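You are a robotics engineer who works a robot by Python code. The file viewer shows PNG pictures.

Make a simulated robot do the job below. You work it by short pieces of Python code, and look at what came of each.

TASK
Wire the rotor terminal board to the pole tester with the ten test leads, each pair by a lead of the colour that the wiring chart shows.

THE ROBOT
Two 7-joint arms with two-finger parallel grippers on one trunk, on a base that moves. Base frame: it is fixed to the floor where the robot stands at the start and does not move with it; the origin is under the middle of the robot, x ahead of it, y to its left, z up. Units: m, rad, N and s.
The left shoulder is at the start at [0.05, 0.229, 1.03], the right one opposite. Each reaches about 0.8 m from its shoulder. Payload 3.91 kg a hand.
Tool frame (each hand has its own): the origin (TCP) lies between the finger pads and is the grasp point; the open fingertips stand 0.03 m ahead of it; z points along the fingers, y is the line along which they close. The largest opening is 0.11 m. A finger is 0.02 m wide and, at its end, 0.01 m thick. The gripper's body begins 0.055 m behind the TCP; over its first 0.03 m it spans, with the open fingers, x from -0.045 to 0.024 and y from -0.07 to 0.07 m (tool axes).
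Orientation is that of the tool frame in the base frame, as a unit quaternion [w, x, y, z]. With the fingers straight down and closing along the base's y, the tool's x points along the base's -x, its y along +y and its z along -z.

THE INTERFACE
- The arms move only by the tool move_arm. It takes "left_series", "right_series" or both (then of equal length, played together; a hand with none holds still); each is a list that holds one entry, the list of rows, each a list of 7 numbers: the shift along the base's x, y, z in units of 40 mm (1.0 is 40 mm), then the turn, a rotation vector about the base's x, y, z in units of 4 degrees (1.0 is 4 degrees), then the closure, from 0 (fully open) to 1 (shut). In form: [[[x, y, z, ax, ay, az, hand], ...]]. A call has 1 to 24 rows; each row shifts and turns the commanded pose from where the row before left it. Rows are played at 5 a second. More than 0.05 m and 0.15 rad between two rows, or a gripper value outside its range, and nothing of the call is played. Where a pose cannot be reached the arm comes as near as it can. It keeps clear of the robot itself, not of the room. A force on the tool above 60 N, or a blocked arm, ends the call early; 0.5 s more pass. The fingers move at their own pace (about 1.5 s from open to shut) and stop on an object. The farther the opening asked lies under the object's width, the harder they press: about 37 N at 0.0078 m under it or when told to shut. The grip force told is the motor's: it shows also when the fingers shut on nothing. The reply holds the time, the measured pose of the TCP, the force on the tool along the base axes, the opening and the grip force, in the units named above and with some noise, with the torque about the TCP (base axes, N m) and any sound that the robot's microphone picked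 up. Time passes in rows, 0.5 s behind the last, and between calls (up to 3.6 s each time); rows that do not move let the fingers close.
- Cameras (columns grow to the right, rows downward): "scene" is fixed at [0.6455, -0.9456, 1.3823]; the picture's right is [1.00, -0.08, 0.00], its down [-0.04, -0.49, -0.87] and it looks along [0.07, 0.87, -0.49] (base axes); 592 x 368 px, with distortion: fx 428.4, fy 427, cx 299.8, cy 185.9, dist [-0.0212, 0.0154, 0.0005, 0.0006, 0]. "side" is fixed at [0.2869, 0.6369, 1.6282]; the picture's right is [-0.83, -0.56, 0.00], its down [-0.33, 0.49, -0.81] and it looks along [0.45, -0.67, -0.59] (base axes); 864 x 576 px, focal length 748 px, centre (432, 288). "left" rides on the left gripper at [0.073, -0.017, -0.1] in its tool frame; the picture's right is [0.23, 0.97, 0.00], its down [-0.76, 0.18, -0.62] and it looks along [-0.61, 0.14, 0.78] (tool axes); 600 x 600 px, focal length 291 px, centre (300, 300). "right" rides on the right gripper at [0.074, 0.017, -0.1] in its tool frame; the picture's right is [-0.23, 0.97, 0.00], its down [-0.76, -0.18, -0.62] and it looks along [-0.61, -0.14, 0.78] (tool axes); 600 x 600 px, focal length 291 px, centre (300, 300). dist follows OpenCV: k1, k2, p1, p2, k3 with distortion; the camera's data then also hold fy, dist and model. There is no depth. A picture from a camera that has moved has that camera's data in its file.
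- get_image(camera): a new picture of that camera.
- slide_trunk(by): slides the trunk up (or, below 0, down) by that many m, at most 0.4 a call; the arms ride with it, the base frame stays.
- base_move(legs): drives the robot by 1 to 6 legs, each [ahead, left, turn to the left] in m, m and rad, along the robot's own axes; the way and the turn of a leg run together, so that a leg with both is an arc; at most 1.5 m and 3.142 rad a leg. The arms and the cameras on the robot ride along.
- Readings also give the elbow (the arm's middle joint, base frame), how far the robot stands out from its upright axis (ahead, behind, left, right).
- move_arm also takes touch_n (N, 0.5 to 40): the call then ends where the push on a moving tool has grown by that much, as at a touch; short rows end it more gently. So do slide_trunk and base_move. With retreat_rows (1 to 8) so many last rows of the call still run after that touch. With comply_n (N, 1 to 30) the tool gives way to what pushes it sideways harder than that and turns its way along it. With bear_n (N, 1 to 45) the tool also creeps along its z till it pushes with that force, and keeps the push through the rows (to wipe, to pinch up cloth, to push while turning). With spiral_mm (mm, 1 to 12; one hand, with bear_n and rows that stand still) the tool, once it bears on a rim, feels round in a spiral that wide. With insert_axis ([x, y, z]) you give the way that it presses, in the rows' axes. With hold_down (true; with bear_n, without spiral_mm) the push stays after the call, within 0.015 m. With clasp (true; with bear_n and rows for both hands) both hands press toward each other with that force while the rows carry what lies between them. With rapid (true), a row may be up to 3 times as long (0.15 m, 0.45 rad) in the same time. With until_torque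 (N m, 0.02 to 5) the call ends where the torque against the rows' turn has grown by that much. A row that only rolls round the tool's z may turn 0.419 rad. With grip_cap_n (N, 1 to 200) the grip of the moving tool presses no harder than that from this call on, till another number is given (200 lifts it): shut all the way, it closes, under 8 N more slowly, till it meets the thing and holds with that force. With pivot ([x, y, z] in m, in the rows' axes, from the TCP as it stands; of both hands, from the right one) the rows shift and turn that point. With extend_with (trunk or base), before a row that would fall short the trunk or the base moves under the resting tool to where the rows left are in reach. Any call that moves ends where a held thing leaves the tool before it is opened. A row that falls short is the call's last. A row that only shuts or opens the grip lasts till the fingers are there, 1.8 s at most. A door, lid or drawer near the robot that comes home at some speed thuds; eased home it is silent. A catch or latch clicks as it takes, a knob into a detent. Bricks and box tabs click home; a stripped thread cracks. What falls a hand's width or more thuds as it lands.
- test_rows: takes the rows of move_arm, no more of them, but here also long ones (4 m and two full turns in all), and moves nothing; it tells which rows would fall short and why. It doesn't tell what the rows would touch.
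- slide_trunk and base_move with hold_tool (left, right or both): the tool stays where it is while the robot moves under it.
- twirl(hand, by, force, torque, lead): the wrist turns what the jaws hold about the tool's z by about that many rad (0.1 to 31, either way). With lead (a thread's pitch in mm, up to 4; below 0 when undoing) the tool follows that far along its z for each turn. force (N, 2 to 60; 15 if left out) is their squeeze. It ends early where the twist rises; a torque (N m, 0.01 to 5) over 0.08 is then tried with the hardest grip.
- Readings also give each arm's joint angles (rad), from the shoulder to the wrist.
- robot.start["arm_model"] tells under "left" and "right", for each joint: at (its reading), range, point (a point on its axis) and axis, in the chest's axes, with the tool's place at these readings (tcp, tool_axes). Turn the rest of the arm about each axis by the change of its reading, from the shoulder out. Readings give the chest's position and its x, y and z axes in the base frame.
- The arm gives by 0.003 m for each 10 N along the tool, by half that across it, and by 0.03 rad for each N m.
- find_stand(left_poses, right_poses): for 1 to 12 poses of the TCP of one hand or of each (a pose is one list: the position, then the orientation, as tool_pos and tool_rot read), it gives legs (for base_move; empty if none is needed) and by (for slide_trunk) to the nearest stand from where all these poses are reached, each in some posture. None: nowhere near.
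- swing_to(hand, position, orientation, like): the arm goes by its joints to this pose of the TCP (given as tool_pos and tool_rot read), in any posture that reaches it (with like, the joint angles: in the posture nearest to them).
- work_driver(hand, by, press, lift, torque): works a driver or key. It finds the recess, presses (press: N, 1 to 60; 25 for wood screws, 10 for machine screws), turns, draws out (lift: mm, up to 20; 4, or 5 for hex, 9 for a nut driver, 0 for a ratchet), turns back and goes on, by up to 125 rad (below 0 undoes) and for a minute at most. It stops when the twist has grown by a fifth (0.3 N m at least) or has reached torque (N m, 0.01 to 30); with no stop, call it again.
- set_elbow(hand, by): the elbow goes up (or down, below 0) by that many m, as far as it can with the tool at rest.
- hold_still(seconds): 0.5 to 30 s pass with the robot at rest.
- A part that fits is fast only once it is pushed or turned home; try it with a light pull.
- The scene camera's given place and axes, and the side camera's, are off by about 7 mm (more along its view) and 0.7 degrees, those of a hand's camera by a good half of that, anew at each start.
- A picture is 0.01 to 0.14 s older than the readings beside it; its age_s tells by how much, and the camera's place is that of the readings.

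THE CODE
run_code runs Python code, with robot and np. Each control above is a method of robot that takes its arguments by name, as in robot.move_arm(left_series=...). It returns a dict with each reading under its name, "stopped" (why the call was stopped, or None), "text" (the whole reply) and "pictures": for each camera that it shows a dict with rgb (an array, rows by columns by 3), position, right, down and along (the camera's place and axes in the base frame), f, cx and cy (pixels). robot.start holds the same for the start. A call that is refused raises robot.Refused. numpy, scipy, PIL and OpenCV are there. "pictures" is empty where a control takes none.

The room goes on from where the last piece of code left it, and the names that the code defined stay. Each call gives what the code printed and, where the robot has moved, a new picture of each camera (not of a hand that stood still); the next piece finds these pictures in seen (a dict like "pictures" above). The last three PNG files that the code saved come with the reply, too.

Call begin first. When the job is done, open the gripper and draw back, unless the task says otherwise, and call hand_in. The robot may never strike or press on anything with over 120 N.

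Request:
begin()

```text
The code runs in /workdir/runs/start0.
t: 0.0
left_tool_pos: [0.4046, 0.1028, 1.1456]
left_tool_rot: [0.001, -0.001, 1.0, 0.0]
left_force: [0.2, 0.2, -0.8]
left_ft_torque: [0.0, 0.01, 0.01]
left_gripper_width: 0.1098
left_grip_force: 0.0
left_joint angles: [2.182, 0.435, -1.419, 1.442, -1.026, 2.011, -1.965]
left_elbow: [0.2876, 0.3409, 1.1978]
right_tool_pos: [0.3627, -0.3148, 1.1914]
right_tool_rot: [-0.001, 0.0, 1.0, 0.001]
right_force: [0.8, -0.4, 0.1]
right_ft_torque: [-0.01, -0.02, 0.04]
right_gripper_width: 0.1099
right_grip_force: 0.1
right_joint angles: [-0.234, 2.379, 0.787, 1.473, -0.759, 1.96, -2.642]
right_elbow: [0.1158, -0.4347, 1.2509]
trunk travel left (down, up): [-0.25, 0.253]
robot x, y, heading: [0.0023, -0.0015, -0.005]
stands out: [0.449, 0.295, 0.408, 0.506]
chest position: [0.0002, -0.0009, 1.0303]
chest axes: [[1.0, 0.0, 0.0], [0.0, 1.0, 0.0], [0.0, 0.0, 1.0]]
at 0 s; pictures: scene, right, left, side
```

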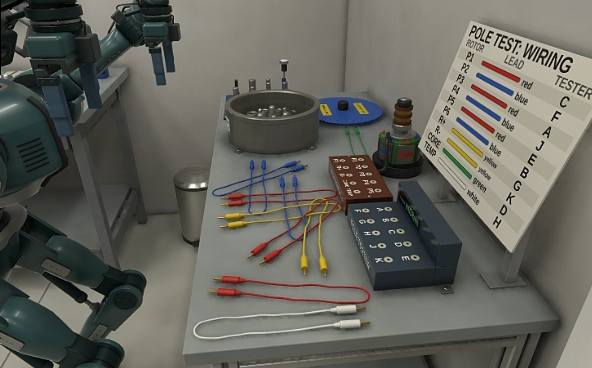

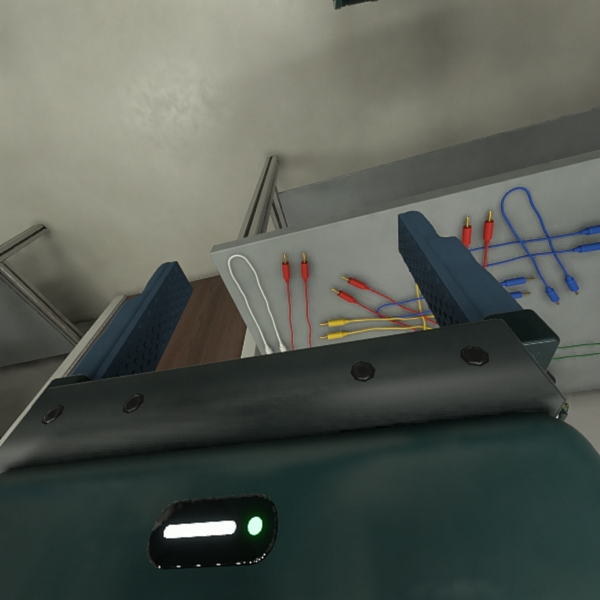

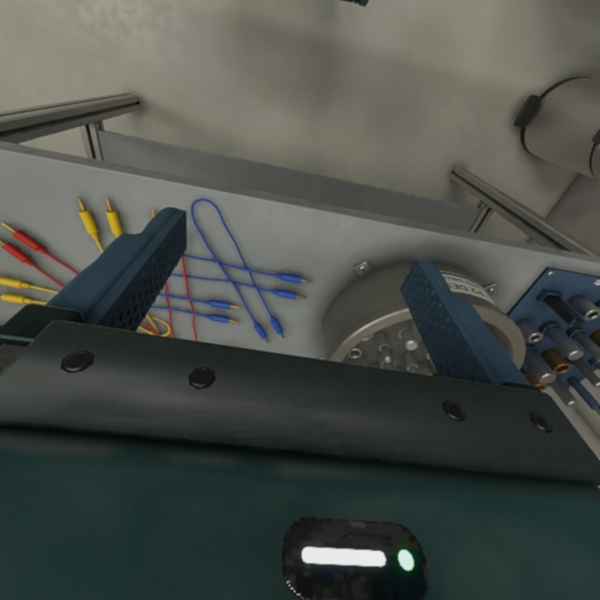

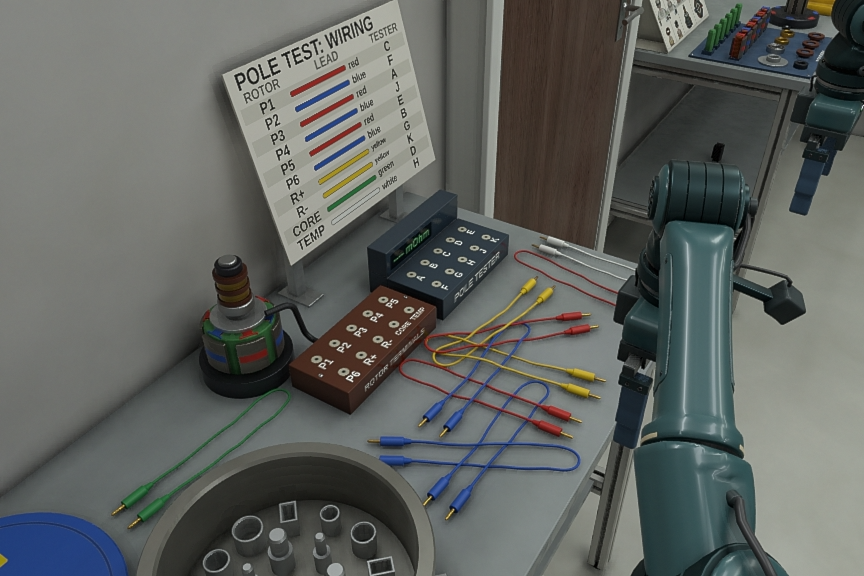

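```python
import cv2, json
from PIL import Image
print(robot.start.keys())
for k,v in robot.start.items():
    if k not in('pictures','text'): print(k, v)
P=robot.start['pictures']
for k,v in P.items():
    print(k,{a:b for a,b in v.items() if a!='rgb'})
def crop(img,x0,y0,x1,y1,s,name):
    im=Image.fromarray(img[y0:y1,x0:x1]).resize(((x1-x0)*s,(y1-y0)*s),Image.LANCZOS); im.save(name)
crop(P['side']['rgb'],210,0,460,270,4,'a.png')
crop(P['side']['rgb'],270,180,650,540,3,'b.png')
crop(P['scene']['rgb'],170,90,480,368,4,'c.png')
```

```text
dict_keys(['stopped', 'text', 't', 'left_tool_pos', 'left_tool_rot', 'left_force', 'left_ft_torque', 'left_gripper_width', 'left_grip_force', 'left_joint angles', 'left_elbow', 'right_tool_pos', 'right_tool_rot', 'right_force', 'right_ft_torque', 'right_gripper_width', 'right_grip_force', 'right_joint angles', 'right_elbow', 'trunk travel left (down, up)', 'robot x, y, heading', 'stands out', 'chest position', 'chest axes', 'pictures', 'arm_model'])
stopped None
t 0.0
left_tool_pos [0.4046, 0.1028, 1.1456]
left_tool_rot [0.001, -0.001, 1.0, 0.0]
left_force [0.2, 0.2, -0.8]
left_ft_torque [0.0, 0.01, 0.01]
left_gripper_width 0.1098
left_grip_force 0.0
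left_joint angles [2.182, 0.435, -1.419, 1.442, -1.026, 2.011, -1.965]
left_elbow [0.2876, 0.3409, 1.1978]
right_tool_pos [0.3627, -0.3148, 1.1914]
right_tool_rot [-0.001, 0.0, 1.0, 0.001]
right_force [0.8, -0.4, 0.1]
right_ft_torque [-0.01, -0.02, 0.04]
right_gripper_width 0.1099
right_grip_force 0.1
right_joint angles [-0.234, 2.379, 0.787, 1.473, -0.759, 1.96, -2.642]
right_elbow [0.1158, -0.4347, 1.2509]
trunk travel left (down, up) [-0.25, 0.253]
robot x, y, heading [0.0023, -0.0015, -0.005]
stands out [0.449, 0.295, 0.408, 0.506]
chest position [0.0002, -0.0009, 1.0303]
chest axes [[1.0, 0.0, 0.0], [0.0, 1.0, 0.0], [0.0, 0.0, 1.0]]
arm_model {'left': {'at': [2.18114, 0.43511, -1.41983, 1.44234, -1.0266, 2.00992, -1.96454], 'range': [[-1.15192, 2.96706], [-0.40143, 2.56563], [-2.56563, 2.56563], [0.03491, 2.51327], [-2.86234, 2.86234], [-2.00713, 2.00713], [-3.00197, 3.00197]], 'point': [[0.05, 0.1646, 0.0], [0.05, 0.229, 0.0], [0.1191, 0.2682, 0.0483], [0.2855, 0.3418, 0.1684], [0.333, 0.2722, 0.2186], [0.404, 0.1019, 0.3055], [0.4041, 0.1019, 0.2505]], 'axis': [[0.0, -1.0, 0.0], [-0.5732, 0.0, 0.8194], [-0.7431, -0.4216, -0.5197], [0.6186, -0.1365, -0.7738], [-0.3483, 0.8351, -0.4257], [0.9228, 0.3853, 0.0007], [-0.0009, 0.0003, 1.0]], 'slides': [False, False, False, False, False, False, False], 'tcp': [0.4042, 0.1018, 0.1155], 'tool_axes': [[-1.0, -0.0017, -0.0009], [-0.0017, 1.0, -0.0003], [0.0009, -0.0003, -1.0]]}, 'right': {'at': [-0.2344, 2.37941, 0.78767, 1.47306, -0.76009, 1.96, -2.64208], 'range': [[-1.15192, 2.96706], [-0.40143, 2.56563], [-2.56563, 2.56563], [0.03491, 2.51327], [-2.86234, 2.86234], [-2.00713, 2.00713], [-3.00197, 3.00197]], 'point': [[0.05, -0.1646, 0.0], [0.05, -0.229, 0.0], [0.0656, -0.2932, 0.0654], [0.1181, -0.4328, 0.2243], [0.1979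, -0.405, 0.2742], [0.3636, -0.3147, 0.3515], [0.3636, -0.3146, 0.2965]], 'axis': [[0.0, -1.0, 0.0], [-0.9726, 0.0, 0.2323], [0.168, -0.6905, 0.7036], [-0.5762, 0.5103, 0.6384], [0.8124, 0.4429, 0.3792], [-0.4791, 0.8778, 0.0013], [-0.0009, 0.001, -1.0]], 'slides': [False, False, False, False, False, False, False], 'tcp': [0.3634, -0.3145, 0.1615], 'tool_axes': [[-1.0, 0.0, 0.0009], [0.0, 1.0, 0.001], [-0.0009, 0.001, -1.0]]}}
scene {'position': array([ 0.6455, -0.9456,  1.3823]), 'right': array([ 0.9967, -0.0816,  0.    ]), 'down': array([-0.0398, -0.4862, -0.8729]), 'along': array([ 0.0712,  0.87  , -0.4878]), 'f': 428.4, 'cx': 299.8, 'cy': 185.9, 'fy': 427.0, 'dist': array([-0.0212,  0.0154,  0.0005,  0.0006,  0.    ]), 'model': 'radial', 'age_s': 0.05}
right {'position': array([ 0.2902, -0.2977,  1.2901]), 'right': array([0.2269, 0.974 , 0.001 ]), 'down': array([ 0.7617, -0.1781,  0.623 ]), 'along': array([ 0.6069, -0.1406, -0.7822]), 'f': 291.0, 'cx': 300.0, 'cy': 300.0, 'age_s': 0.032}
left {'position': array([0.3313, 0.0846, 1.2453]), 'right': array([-2.294e-01,  9.733e-01, -6.000e-04]), 'down': array([0.7606, 0.1796, 0.6239]), 'along': array([ 0.6074,  0.1427, -0.7815]), 'f': 291.0, 'cx': 300.0, 'cy': 300.0, 'age_s': 0.027}
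side {'position': array([0.2869, 0.6369, 1.6282]), 'right': array([-0.8274, -0.5616,  0.    ]), 'down': array([-0.3327,  0.4902, -0.8056]), 'along': array([ 0.4524, -0.6666, -0.5924]), 'f': 747.9, 'cx': 432.0, 'cy': 288.0, 'age_s': 0.052}
at 0 s; pictures: a.png, b.png, c.png
```

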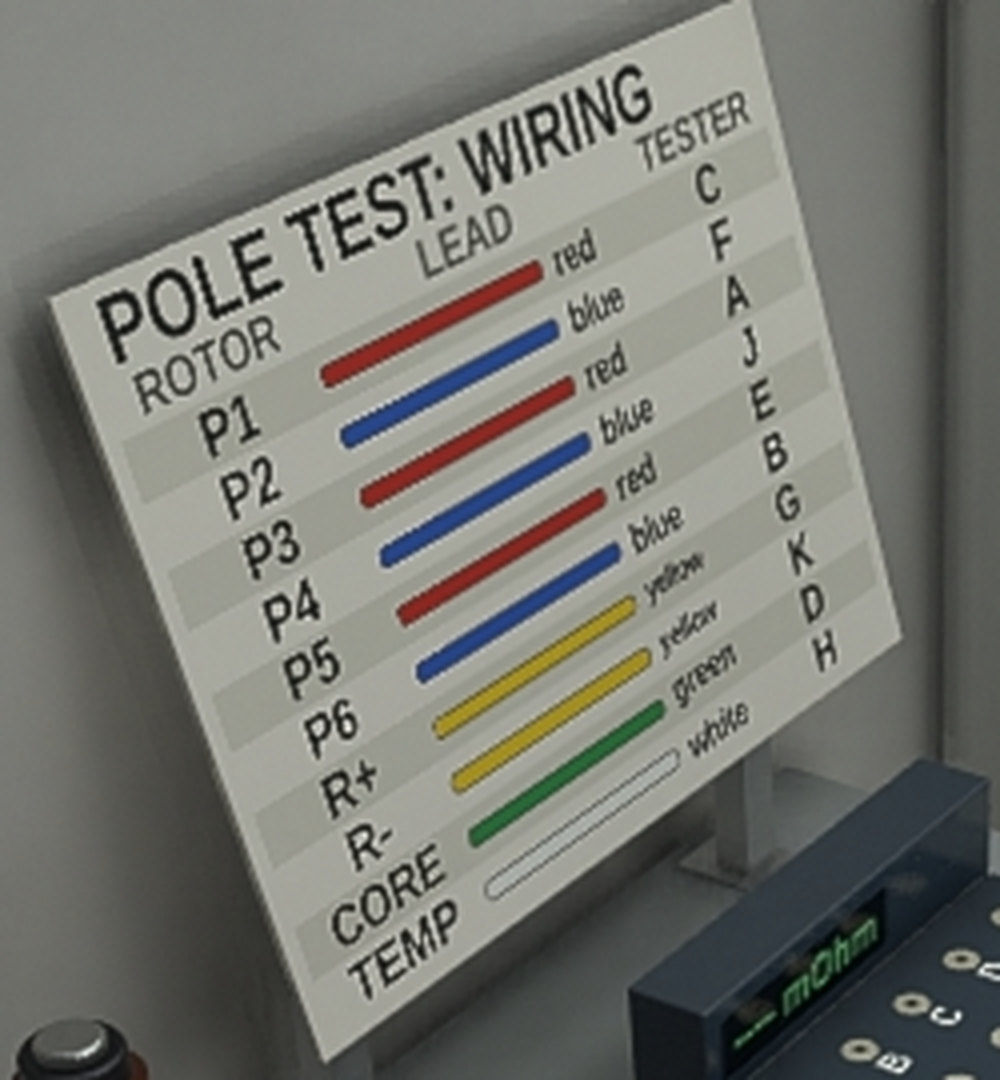

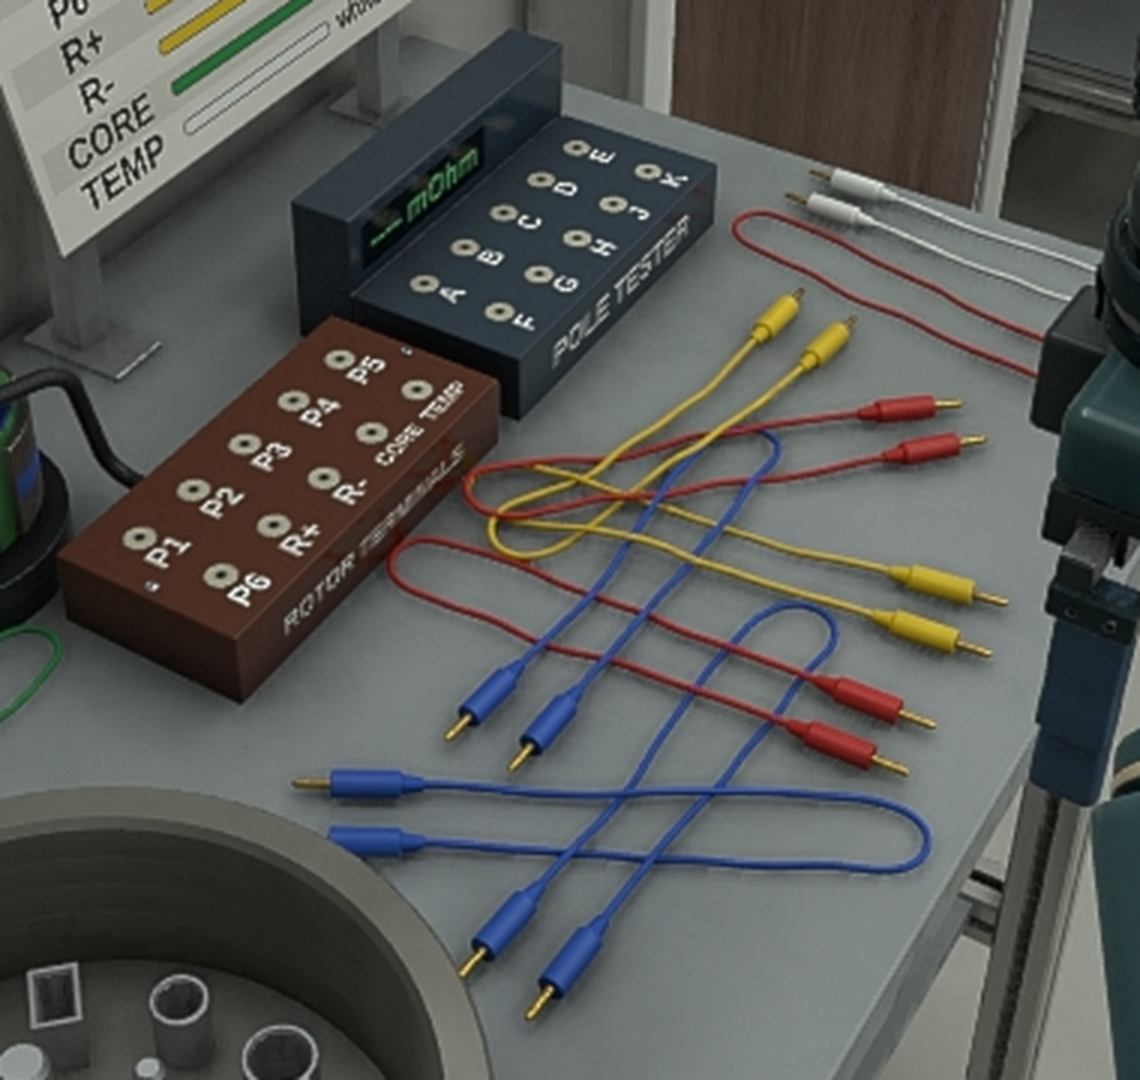

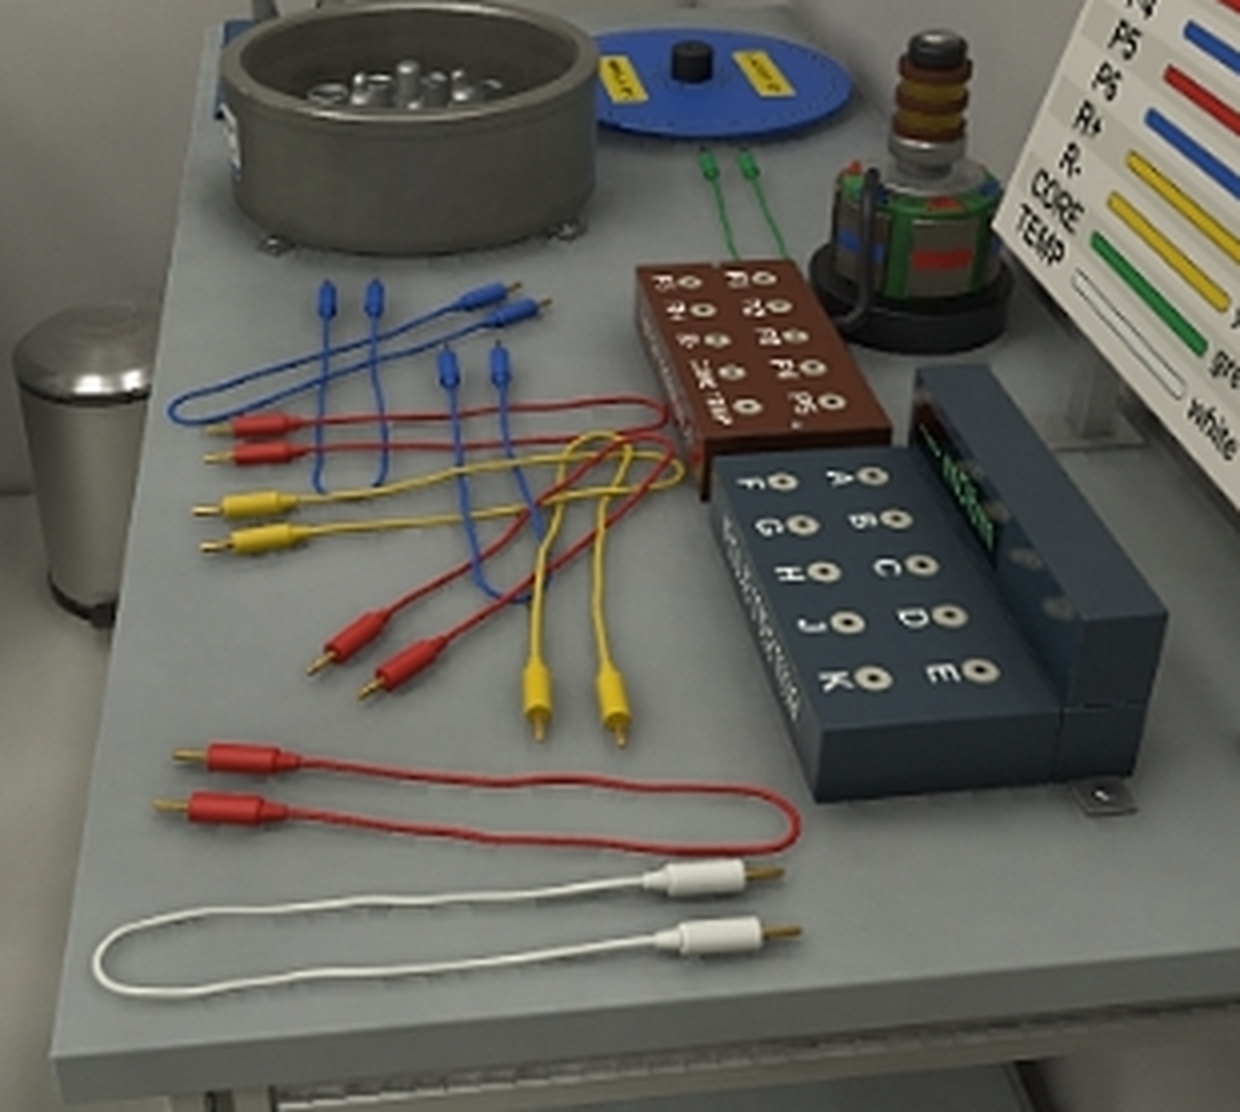

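```python
from scipy.spatial.transform import Rotation as Rot
from scipy.optimize import least_squares
np.set_printoptions(precision=4,suppress=True,linewidth=160)
def ray(cam,uv):
    u,v=uv
    if 'dist' in cam:
        K=np.array([[cam['f'],0,cam['cx']],[0,cam['fy'],cam['cy']],[0,0,1]])
        x,y=cv2.undistortPoints(np.array([[[u,v]]],float),K,np.array(cam['dist']))[0,0]
    else:
        x=(u-cam['cx'])/cam['f']; y=(v-cam['cy'])/cam['f']
    d=np.array(cam['along'])+x*np.array(cam['right'])+y*np.array(cam['down'])
    return np.array(cam['position']),d/np.linalg.norm(d)
def proj(cam,p):
    p=np.atleast_2d(p)-cam['position']
    z=p@cam['along']; x=p@cam['right']/z; y=p@cam['down']/z
    if 'dist' in cam:
        k1,k2,p1,p2,k3=cam['dist']; r2=x*x+y*y; g=1+k1*r2+k2*r2**2+k3*r2**3
        x,y=x*g+2*p1*x*y+p2*(r2+2*x*x), y*g+p1*(r2+2*y*y)+2*p2*x*y
    return np.stack([cam['cx']+cam['f']*x,cam['cy']+cam.get('fy',cam['f'])*y],-1).squeeze()
def tri(rs):
    A=np.zeros((3,3));b=np.zeros(3)
    for o,d in rs:
        M=np.eye(3)-np.outer(d,d);A+=M;b+=M@o
    p=np.linalg.solve(A,b)
    return p,max(np.linalg.norm(np.cross(p-o,d)) for o,d in rs)
def onz(cam,uv,z):
    o,d=ray(cam,uv); return o+d*(z-o[2])/d[2]
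sb=dict(P1=(140,539),P2=(192,490),P3=(244,444),P4=(292,401),P5=(339,359),P6=(220,575),Rp=(273,525),Rm=(323,478),CORE=(371,432),TEMP=(416,389),A=(423,284),B=(464,247),C=(503,213),D=(540,180),E=(576,148),F=(499,312),G=(538,274),H=(576,238),J=(612,204),K=(648,171),
 y1tip=(1006,602),y2tip=(990,653),r1tip=(934,724),r2tip=(908,771),y3tip=(802,290),y4tip=(855,318),r3tip=(961,403),r4tip=(985,439),w1=(810,173),w2=(787,197),b1=(294,783))
sc=dict(P1=(764,278),P2=(780,306),P3=(795,336),P4=(813,368),P5=(832,402),P6=(689,282),Rp=(703,310),Rm=(717,340),CORE=(732,372),TEMP=(748,406),A=(873,476),B=(896,519),C=(922,565),D=(950,616),E=(981,670),F=(783,481),G=(802,525),H=(824,571),J=(847,622),K=(874,678),
 y1tip=(201,548),y2tip=(193,511),r1tip=(204,459),r2tip=(204,430),y3tip=(622,745),y4tip=(540,741),r3tip=(360,694),r4tip=(308,672),w1=(802,932),w2=(784,873),b1=(551,302))
S0={}
for k in sb:
    u1=(270+(sb[k][0]+.5)/3-.5,180+(sb[k][1]+.5)/3-.5);u2=(170+(sc[k][0]+.5)/4-.5,90+(sc[k][1]+.5)/4-.5)
    p,e=tri([ray(P['side'],u1),ray(P['scene'],u2)]);S0[k]=p
    print(k,p,round(e,4))
import time
```

```text
P1 [0.8874 0.0535 0.8956] 0.0
P2 [0.8893 0.0116 0.8961] 0.0004
P3 [ 0.8898 -0.0305  0.8967] 0.0008
P4 [ 0.8913 -0.0722  0.8969] 0.0008
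P5 [ 0.8924 -0.1145  0.8976] 0.0008
P6 [0.8379 0.0518 0.8958] 0.0006
Rp [0.8394 0.0095 0.8962] 0.0003
Rm [ 0.8406 -0.0323  0.8965] 0.0003
CORE [ 0.8418 -0.0746  0.8973] 0.0003
TEMP [ 0.8431 -0.1162  0.898 ] 0.0004
A [ 0.8947 -0.1956  0.8986] 0.0009
B [ 0.8955 -0.2378  0.8994] 0.0012
C [ 0.8966 -0.2794  0.8998] 0.0009
D [ 0.8978 -0.3212  0.9002] 0.001
E [ 0.8988 -0.3628  0.9012] 0.0007
F [ 0.8452 -0.1977  0.8987] 0.0001
G [ 0.8462 -0.2396  0.8992] 0.0007
H [ 0.8474 -0.2812  0.9002] 0.0005
J [ 0.8483 -0.3227  0.9007] 0.0007
K [ 0.8493 -0.365   0.9015] 0.0002
y1tip [ 0.5341 -0.1798  0.8602] 0.003
y2tip [ 0.5264 -0.1427  0.8598] 0.0033
r1tip [ 0.5285 -0.0859  0.8587] 0.0027
r2tip [ 0.5258 -0.0525  0.8588] 0.0027
y3tip [ 0.7385 -0.3569  0.8632] 0.001
y4tip [ 0.7013 -0.3505  0.8623] 0.0017
r3tip [ 0.6186 -0.3113  0.8625] 0.0032
r4tip [ 0.5944 -0.291   0.8613] 0.0025
w1 [ 0.7942 -0.4732  0.8638] 0.0014
w2 [ 0.7938 -0.441   0.8634] 0.0017
b1 [0.7523 0.1082 0.8561] 0.0005
at 0 s; pictures: none, as the robot has not moved
```

```python
AM=robot.start['arm_model']
def q2R(q): return Rot.from_quat([q[1],q[2],q[3],q[0]]).as_matrix()
def R2q(R):
    q=Rot.from_matrix(R).as_quat(); return [float(q[3]),float(q[0]),float(q[1]),float(q[2])]
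def fk(h,q,chest=None,allj=False):
    m=AM[h]; R=np.eye(3); t=np.zeros(3); pts=[];axs=[]
    for i in range(7):
        ax=np.array(m['axis'][i]);ax=ax/np.linalg.norm(ax); pt=np.array(m['point'][i])
        pts.append(R@pt+t); axs.append(R@ax)
        Ri=Rot.from_rotvec(ax*(q[i]-m['at'][i])).as_matrix()
        t=R@(pt-Ri@pt)+t; R=R@Ri
    p=R@np.array(m['tcp'])+t; Rt=R@np.array(m['tool_axes']).T
    if chest is not None:
        c,C=chest; p=C@p+c; Rt=C@Rt; pts=[C@x+c for x in pts]; axs=[C@x for x in axs]
    return (p,Rt,np.array(pts),np.array(axs)) if allj else (p,Rt)
ST=dict(robot.start)
def chest(): return np.array(ST['chest position']),np.array(ST['chest axes']).T
for h in('left','right'):
    print(fk(h,ST[h+'_joint angles'],chest(),True))
    print(fk(h,np.zeros(7),None,True))
crop(P['scene']['rgb'],0,0,200,368,3,'a.png')
crop(P['side']['rgb'],590,0,864,470,3,'b.png')
crop(P['left']['rgb'],0,150,600,450,2,'c.png')
```

```text
(array([0.4041, 0.1009, 1.1463]), array([[-1.    , -0.0007,  0.0011],
       [-0.0007,  1.    , -0.0003],
       [-0.0011, -0.0003, -1.    ]]), array([[0.0502, 0.1637, 1.0303],
       [0.0502, 0.2281, 1.0303],
       [0.1193, 0.2673, 1.0787],
       [0.2856, 0.3409, 1.1989],
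       [0.333 , 0.2713, 1.2492],
       [0.4038, 0.101 , 1.3363],
       [0.4039, 0.101 , 1.2813]]), array([[ 0.    , -1.    ,  0.    ],
       [-0.5739,  0.    ,  0.8189],
       [-0.7427, -0.4215, -0.5204],
       [ 0.6194, -0.1372, -0.773 ],
       [-0.3476,  0.8349, -0.4268],
       [ 0.923 ,  0.3848,  0.0009],
       [-0.0011,  0.0003,  1.    ]]))
(array([ 0.05  ,  0.229 , -0.8001]), array([[-1.    ,  0.0001,  0.0001],
       [ 0.0001,  1.    , -0.    ],
       [-0.0001, -0.    , -1.    ]]), array([[ 0.05  ,  0.1646,  0.    ],
       [ 0.05  ,  0.229 ,  0.    ],
       [ 0.05  ,  0.229 , -0.093 ],
       [ 0.07  ,  0.2291, -0.3101],
       [ 0.0501,  0.229 , -0.4061],
       [ 0.05  ,  0.2291, -0.6101],
       [ 0.05  ,  0.229 , -0.6651]]), array([[ 0.    , -1.    ,  0.    ],
       [ 1.    ,  0.    ,  0.0001],
       [ 0.    , -0.0001,  1.    ],
       [ 0.0001, -1.    , -0.0001],
       [-0.0001, -0.    ,  1.    ],
       [ 0.    , -1.    ,  0.    ],
       [-0.0001,  0.    ,  1.    ]]))
(array([ 0.3635, -0.3155,  1.1918]), array([[-1.    ,  0.0003, -0.0014],
       [ 0.0003,  1.    ,  0.0022],
       [ 0.0014,  0.0022, -1.    ]]), array([[ 0.0502, -0.1655,  1.0303],
       [ 0.0502, -0.2299,  1.0303],
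       [ 0.0658, -0.2941,  1.0957],
       [ 0.1182, -0.4338,  1.2545],
       [ 0.198 , -0.4061,  1.3044],
       [ 0.3638, -0.3159,  1.3818],
       [ 0.3637, -0.3157,  1.3268]]), array([[ 0.    , -1.    ,  0.    ],
       [-0.9727,  0.    ,  0.2319],
       [ 0.1676, -0.6908,  0.7034],
       [-0.5759,  0.5105,  0.6386],
       [ 0.8127,  0.4423,  0.3793],
       [-0.4789,  0.8779,  0.0026],
       [-0.0014,  0.0022, -1.    ]]))
(array([ 0.0498, -0.229 , -0.8   ]), array([[-1.    ,  0.0002,  0.0001],
       [ 0.0002,  1.    ,  0.    ],
       [-0.0001,  0.    , -1.    ]]), array([[ 0.05  , -0.1646,  0.    ],
       [ 0.05  , -0.229 ,  0.    ],
       [ 0.05  , -0.229 , -0.093 ],
       [ 0.07  , -0.2289, -0.31  ],
       [ 0.0499, -0.229 , -0.406 ],
       [ 0.05  , -0.229 , -0.61  ],
       [ 0.0499, -0.229 , -0.665 ]]), array([[ 0.    , -1.    ,  0.    ],
       [-1.    ,  0.    ,  0.0001],
       [-0.0001, -0.    , -1.    ],
       [-0.0001, -1.    ,  0.    ],
       [ 0.    , -0.    , -1.    ],
       [-0.0001, -1.    , -0.    ],
       [ 0.0001,  0.    , -1.    ]]))
at 0 s; pictures: a.png, b.png, c.png
```

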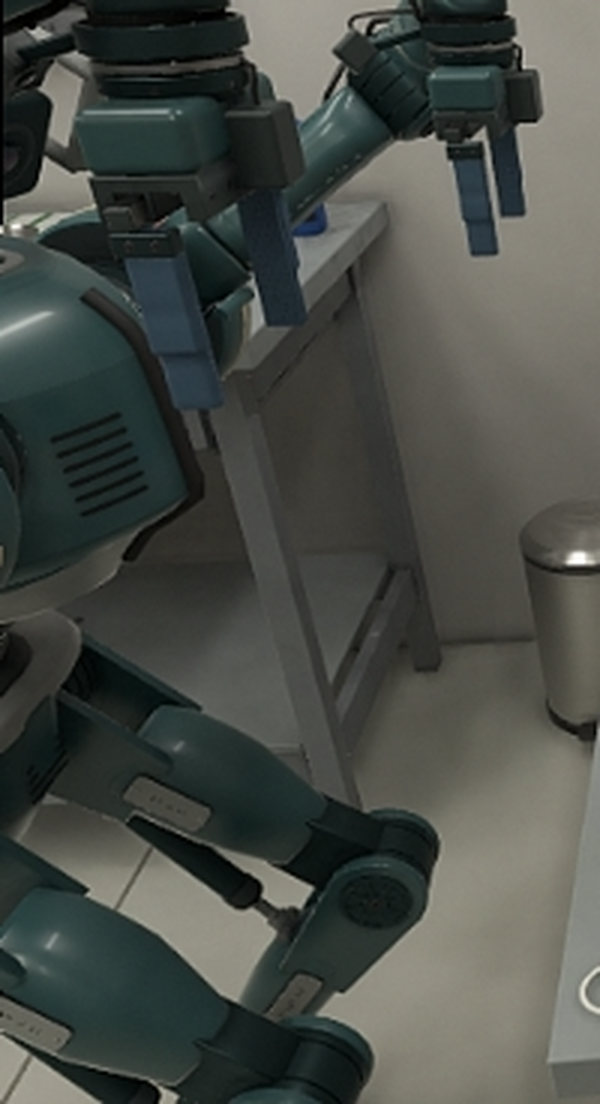

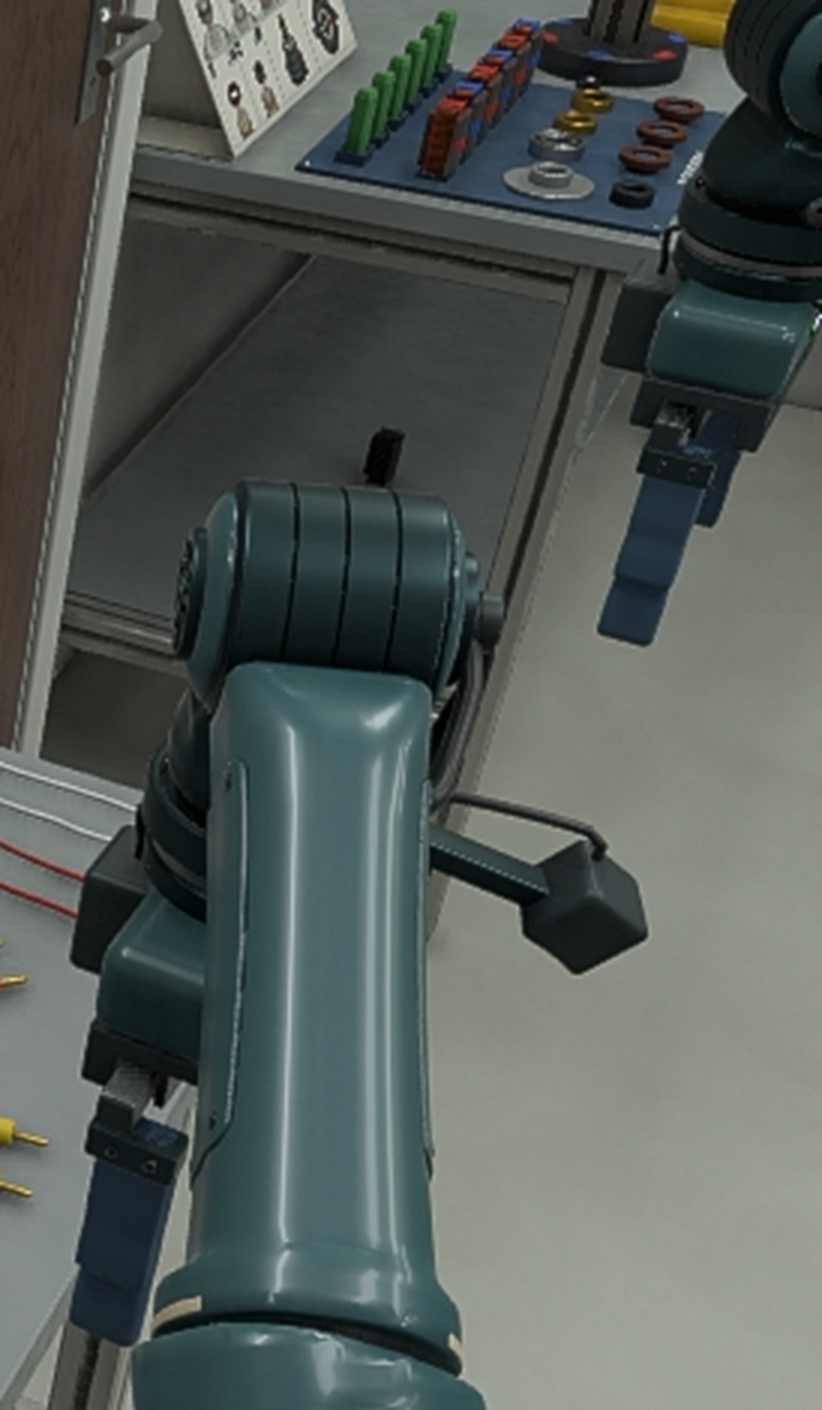

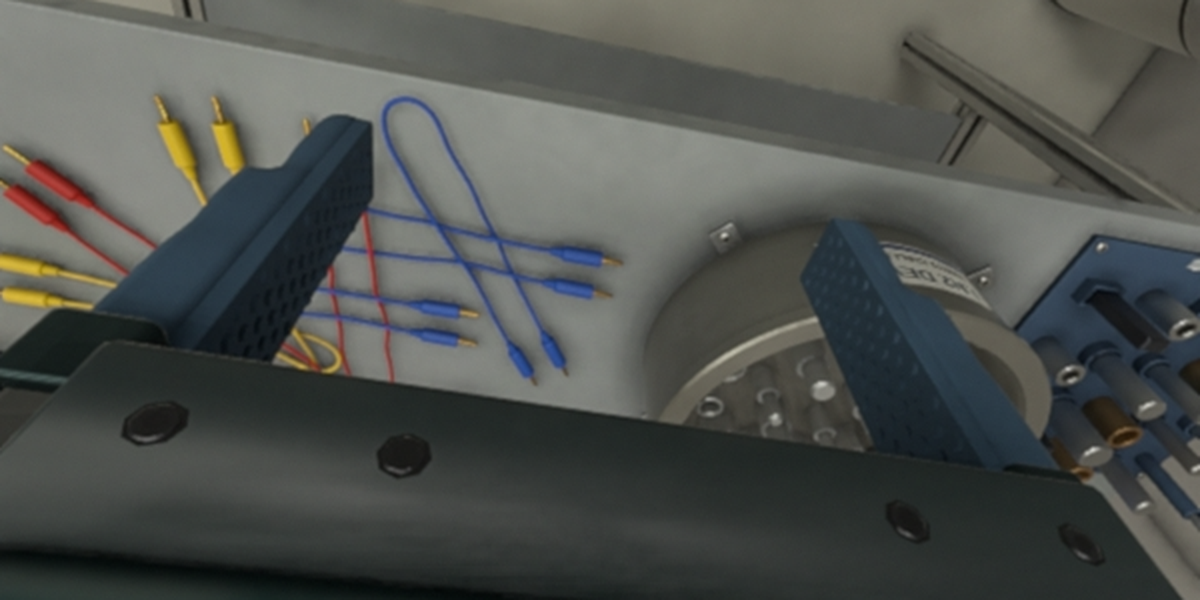

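```python
for uv in [(183,355),(212,160),(560,322),(218,100)]: print('edge',onz(P['scene'],uv,0.853))
for uv in [(212,246),(598,150)]: print('edge r',onz(P['right'],uv,0.853))
for uv in [(0,142),(600,262)]: print('edge l',onz(P['left'],uv,0.853))
print('leg foot',onz(P['right'],(273,157),0),onz(P['left'],(138,100),0),onz(P['left'],(455,172),0))
for z in (0,0.1,0.2,0.3,0.45):
    print(z,'dark',onz(P['right'],(355,5),z),onz(P['left'],(350,3),z),'shelf',onz(P['right'],(440,150),z),onz(P['left'],(300,167),z))
for h in('left','right'):
    print(h,robot.find_stand(**{h+'_poses':[[0.88,-0.2,0.93]+R2q(Rot.from_euler('y',-45,degrees=True).as_matrix()@q2R([0,0,1,0]))]}))
```

```text
edge [ 0.5075 -0.5023  0.853 ]
edge [0.4861 0.1699 0.853 ]
edge [ 1.1055 -0.4873  0.853 ]
edge [0.4562 0.7241 0.853 ]
edge r [ 0.4834 -0.4934  0.853 ]
edge r [0.4673 0.0785 0.853 ]
edge l [ 0.4823 -0.2511  0.853 ]
edge l [0.4547 0.5946 0.853 ]
leg foot [ 0.5409 -0.4677  0.    ] [ 0.5499 -0.4532  0.    ] [0.5089 0.7709 0.    ]
0 dark [ 0.1785 -0.0932  0.    ] [0.1484 0.1958 0.    ] shelf [0.6685 0.1934 0.    ] [0.6346 0.1554 0.    ]
0.1 dark [ 0.1872 -0.1091  0.1   ] [0.1631 0.1869 0.1   ] shelf [0.6392 0.1553 0.1   ] [0.6102 0.1497 0.1   ]
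0.2 dark [ 0.1958 -0.1249  0.2   ] [0.1778 0.1779 0.2   ] shelf [0.6099 0.1172 0.2   ] [0.5859 0.144  0.2   ]
0.3 dark [ 0.2045 -0.1408  0.3   ] [0.1925 0.169  0.3   ] shelf [0.5806 0.0792 0.3   ] [0.5615 0.1383 0.3   ]
0.45 dark [ 0.2175 -0.1646  0.45  ] [0.2145 0.1556 0.45  ] shelf [0.5366 0.0221 0.45  ] [0.525  0.1298 0.45  ]
left {'stopped': None, 'text': 'legs: [[0.225, -0.15, 0.0], [0.0, 0.0, -0.262]]\nby: 0.0', 'legs': [[0.225, -0.15, 0.0], [0.0, 0.0, -0.262]], 'by': 0.0, 'pictures': {}}
right {'stopped': None, 'text': 'legs: [[0.225, 0.0, 0.0]]\nby: 0.0', 'legs': [[0.225, 0.0, 0.0]], 'by': 0.0, 'pictures': {}}
at 0 s; pictures: scene, side
```

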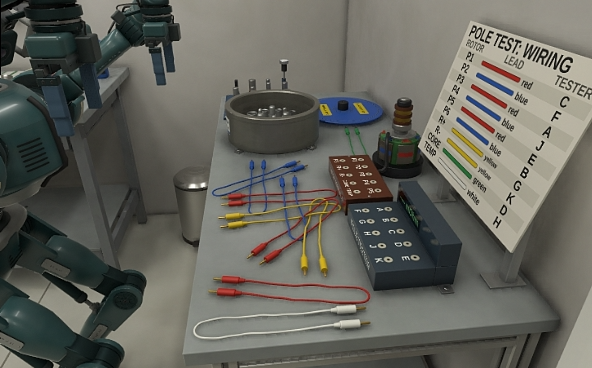

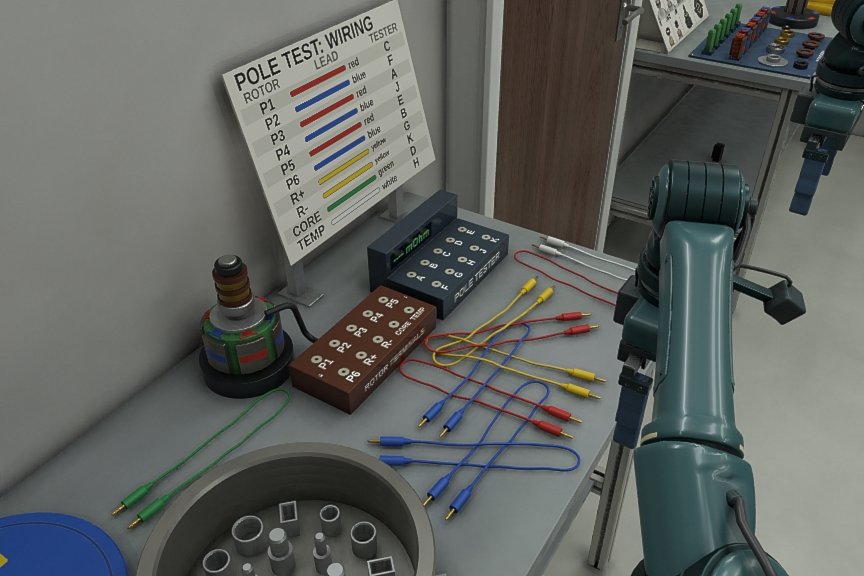

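```python
def upd(r,pr=False):
    for k,v in r.items():
        if k not in('pictures','text'): ST[k]=v
    ST['text']=r.get('text')
    if r.get('stopped'): print('STOPPED:',r['stopped'])
    if pr: print(r['text'])
    return r
r=upd(robot.slide_trunk(by=0.12),True)
r=upd(robot.base_move(legs=[[0.2,-0.15,0.0]],touch_n=10),True)
```

```text
t: 2.0
left_tool_pos: [0.4048, 0.1022, 1.2647]
left_tool_rot: [0.0, -0.001, 1.0, 0.0]
left_force: [0.9, -0.7, -1.3]
left_ft_torque: [-0.02, 0.0, 0.0]
left_gripper_width: 0.1098
left_grip_force: 0.0
left_joint angles: [2.182, 0.435, -1.421, 1.442, -1.026, 2.009, -1.965]
left_elbow: [0.2831, 0.3415, 1.3178]
right_tool_pos: [0.3645, -0.3151, 1.3111]
right_tool_rot: [-0.001, 0.0, 1.0, 0.001]
right_force: [-0.7, -0.2, -0.6]
right_ft_torque: [0.0, -0.04, -0.02]
right_gripper_width: 0.1099
right_grip_force: 0.2
right_joint angles: [-0.234, 2.379, 0.787, 1.473, -0.759, 1.96, -2.642]
right_elbow: [0.1178, -0.4351, 1.3751]
trunk travel left (down, up): [-0.37, 0.133]
robot x, y, heading: [0.0023, -0.0015, -0.005]
stands out: [0.449, 0.295, 0.408, 0.506]
chest position: [-0.0013, 0.0004, 1.1498]
chest axes: [[1.0, 0.0, -0.0001], [0.0, 1.0, 0.0], [0.0001, 0.0, 1.0]]
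t: 7.8
left_tool_pos: [0.6022, -0.0502, 1.2647]
left_tool_rot: [0.0, 0.0, 1.0, 0.0]
left_force: [0.0, -0.1, -0.2]
left_ft_torque: [-0.02, 0.02, 0.01]
left_gripper_width: 0.1098
left_grip_force: 0.1
left_joint angles: [2.183, 0.435, -1.421, 1.44, -1.026, 2.011, -1.965]
left_elbow: [0.4828, 0.1901, 1.3185]
right_tool_pos: [0.5593, -0.4648, 1.3112]
right_tool_rot: [-0.001, 0.0, 1.0, 0.0]
right_force: [-0.3, -0.1, -0.1]
right_ft_torque: [-0.02, -0.02, 0.0]
right_gripper_width: 0.1099
right_grip_force: 0.0
right_joint angles: [-0.234, 2.381, 0.787, 1.471, -0.759, 1.96, -2.642]
right_elbow: [0.3178, -0.583, 1.3738]
trunk travel left (down, up): [-0.369, 0.134]
robot x, y, heading: [0.1979, -0.15, -0.002]
stands out: [0.449, 0.295, 0.408, 0.506]
chest position: [0.1974, -0.1509, 1.1494]
chest axes: [[1.0, -0.0016, -0.0002], [0.0016, 1.0, -0.0002], [0.0002, 0.0002, 1.0]]
at 8 s; pictures: scene, right, left, side
```

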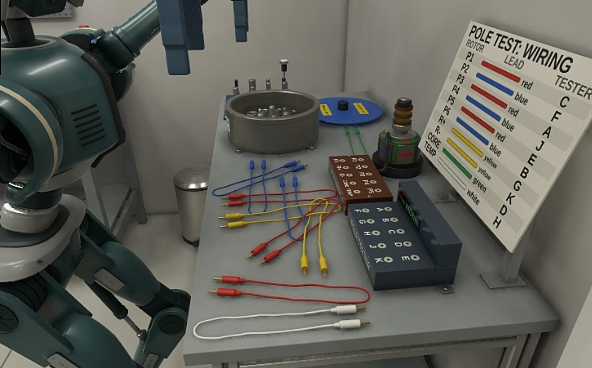

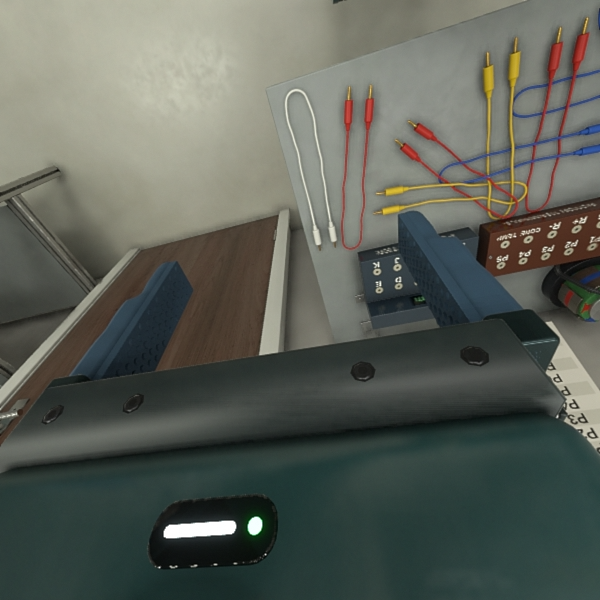

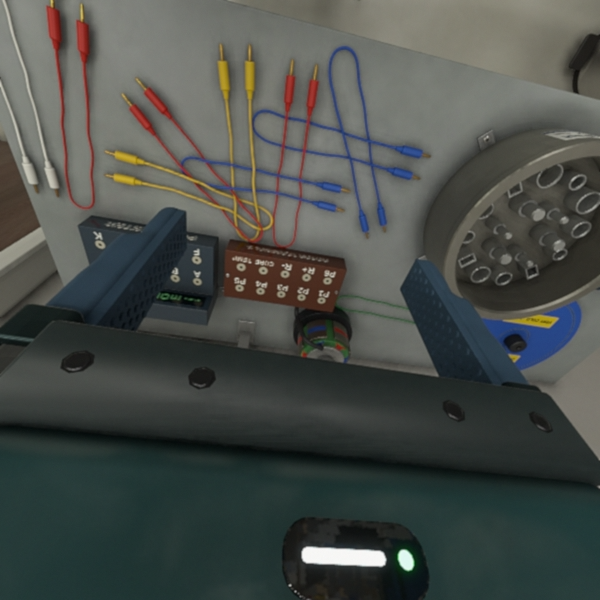

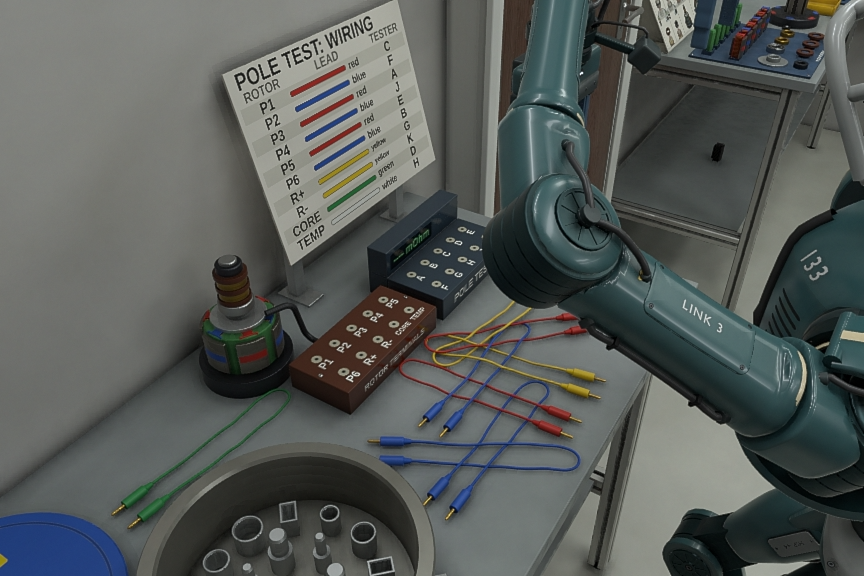

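```python
R0=q2R([0,0,1,0])
def T(phi,tau): return Rot.from_euler('z',phi,degrees=True).as_matrix()@Rot.from_euler('y',-tau,degrees=True).as_matrix()@R0
def pose(h): return np.array(ST[h+'_tool_pos']),q2R(ST[h+'_tool_rot'])
GR={'left':0.0,'right':0.0}
def w2c(w): return float(np.clip(1-w/0.11,0,1))
def mkrows(h,wps,g=None,step=0.03,ang=0.12,start=None,minrows=1):
    p,R=start if start is not None else pose(h); rows=[]
    g=GR[h] if g is None else g
    for (p1,R1) in wps:
        p1=np.array(p1,float); R1=R if R1 is None else R1
        d=p1-p; rv=Rot.from_matrix(R1@R.T).as_rotvec()
        n=int(max(minrows,np.ceil(np.linalg.norm(d)/step),np.ceil(np.linalg.norm(rv)/ang)))
        for i in range(n): rows.append([float(x) for x in list(d/n/0.04)+list(np.degrees(rv)/n/4)]+[g])
        p,R=p1,R1
    return rows
def play(h,rows,**kw):
    r=None
    for i in range(0,len(rows),24):
        r=upd(robot.move_arm(**{h+'_series':[rows[i:i+24]]},**kw))
        GR[h]=rows[min(i+23,len(rows)-1)][6]
        if r['stopped']: break
    return r
def test(h,wps,start=None):
    rows=mkrows(h,wps,step=0.05,ang=0.15,start=start)
    if len(rows)>24: rows=mkrows(h,wps,step=1,ang=1.0,start=start)
    return robot.test_rows(**{h+'_series':[rows]})['text']
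def err(h,p,R):
    pm,Rm=pose(h); return pm-p, np.degrees(Rot.from_matrix(Rm@R.T).as_rotvec())
def goto(h,p,R=None,g=None,step=0.03,ang=0.12,pr=True,**kw):
    R=pose(h)[1] if R is None else R
    r=play(h,mkrows(h,[(p,R)],g,step,ang),**kw)
    if pr:
        e=err(h,np.array(p),R);print(h,'err mm',(e[0]*1000).round(1),'deg',e[1].round(2),'q',ST[h+'_joint angles'],'F',ST[h+'_force'])
    return r
print(test('left',[([0.66,-0.05,1.02],T(0,0))]))
r=goto('left',[0.66,-0.05,1.02],T(0,0))
print(r['text']); print(r['pictures'].keys())
g=robot.get_image(camera='left'); print(g.keys(), g['text'])
```

```text
every row is in reach
left err mm [-1.8  0.9  1.9] deg [0. 0. 0.] q [1.904, 0.508, -1.812, 1.686, -1.29, 1.466, -2.011] F [-0.2, -0.5, -0.4]
t: 10.0
left_tool_pos: [0.6582, -0.0491, 1.0219]
left_tool_rot: [0.0, 0.0, 1.0, 0.0]
left_force: [-0.2, -0.5, -0.4]
left_ft_torque: [-0.01, 0.01, 0.0]
left_gripper_width: 0.1098
left_grip_force: 0.0
left_joint angles: [1.904, 0.508, -1.812, 1.686, -1.29, 1.466, -2.011]
left_elbow: [0.5132, 0.2116, 1.2361]
right_tool_pos: [0.559, -0.4651, 1.3113]
right_tool_rot: [0.0, 0.0, 1.0, 0.001]
right_force: [-0.4, 0.6, -0.3]
right_ft_torque: [-0.01, 0.0, -0.02]
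right_gripper_width: 0.1099
right_grip_force: 0.0
right_joint angles: [-0.234, 2.381, 0.787, 1.471, -0.759, 1.96, -2.642]
right_elbow: [0.3159, -0.5849, 1.3747]
left joints allow a turn about the tool's z of: [0.873, -5.411]
trunk travel left (down, up): [-0.369, 0.134]
robot x, y, heading: [0.1979, -0.15, -0.002]
stands out: [0.507, 0.295, 0.428, 0.506]
chest position: [0.1971, -0.1511, 1.1496]
chest axes: [[1.0, -0.0016, 0.0001], [0.0016, 1.0, 0.0], [-0.0001, 0.0, 1.0]]
dict_keys([])
dict_keys(['stopped', 'text', 'taken', 'pictures']) taken
at 10 s; pictures: scene, left, side
```

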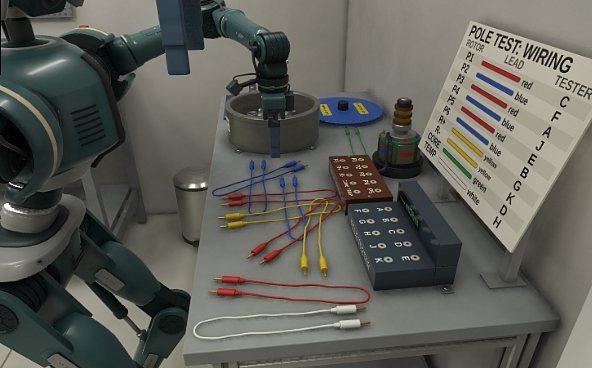

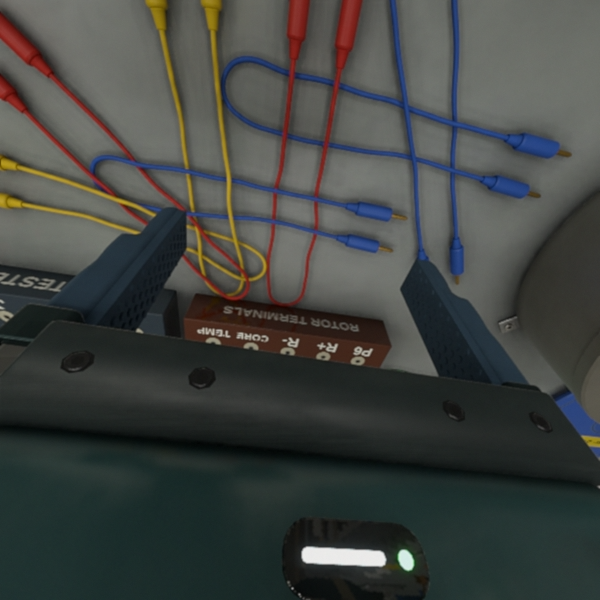

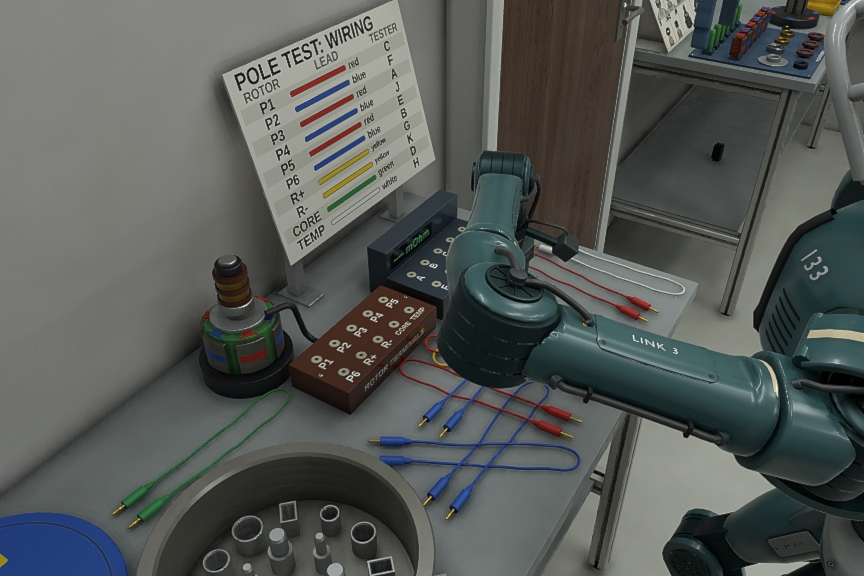

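```python
for i in range(5):
    r=upd(robot.hold_still(seconds=0.5)); g=robot.get_image(camera='left')['pictures']['left']
    print(r['t'],r['left_tool_pos'],r['left_tool_rot'],r['left_force'],g['position'],g['along'],g['right'],fk('left',r['left_joint angles'],chest())[0])
print(g.keys())
def snap(c): return robot.get_image(camera=c)['pictures'][c]
def show(cam,name,box=(0,0,600,400),s=2,rot=True,gain=1.0):
    im=cam['rgb'][box[1]:box[3],box[0]:box[2]]
    if gain!=1: im=np.clip(im.astype(float)*gain,0,255).astype(np.uint8)
    im=Image.fromarray(im).resize((int(im.shape[1]*s),int(im.shape[0]*s)),Image.LANCZOS)
    im.save(name)
goto('left',[0.76,-0.2,0.97],T(0,0))
c=snap('left'); show(c,'a.png',(100,0,600,380),3,gain=1.3)
```

```text
10.5 [0.6581, -0.0491, 1.0222] [0.0, 0.0, 1.0, 0.0] [-0.8, -0.9, 0.1] [ 0.5844 -0.0678  1.1224] [ 0.608   0.1402 -0.7815] [-0.2256  0.9742 -0.0006] [ 0.659  -0.0513  1.0218]
11.0 [0.6581, -0.049, 1.0224] [0.001, 0.0, 1.0, 0.0] [-0.3, 0.9, 0.0] [ 0.5845 -0.0677  1.1226] [ 0.6081  0.1403 -0.7814] [-0.2257  0.9742 -0.0007] [ 0.659  -0.0513  1.0218]
11.5 [0.6581, -0.0491, 1.0224] [0.001, 0.0, 1.0, 0.0] [0.3, -0.4, 0.3] [ 0.5845 -0.0677  1.1226] [ 0.608   0.1403 -0.7814] [-0.2257  0.9742 -0.0007] [ 0.659  -0.0513  1.0218]
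12.0 [0.6581, -0.0491, 1.0223] [0.001, 0.0, 1.0, 0.0] [-0.2, -0.1, 0.8] [ 0.5845 -0.0677  1.1226] [ 0.608   0.1402 -0.7815] [-0.2256  0.9742 -0.0007] [ 0.659  -0.0513  1.0218]
12.5 [0.6581, -0.0491, 1.0223] [0.001, 0.0, 1.0, 0.0] [0.6, -0.3, -0.1] [ 0.5844 -0.0677  1.1225] [ 0.608   0.1403 -0.7815] [-0.2256  0.9742 -0.0007] [ 0.659  -0.0513  1.0218]
dict_keys(['position', 'right', 'down', 'along', 'f', 'cx', 'cy', 'age_s', 'rgb'])
left err mm [ 1.1 -2.3 -1.8] deg [0.   0.11 0.  ] q [1.676, -0.157, -1.798, 0.712, -1.318, 1.494, -2.293] F [-0.7, -0.3, 0.4]
at 14 s; pictures: scene, left, side, a.png
```

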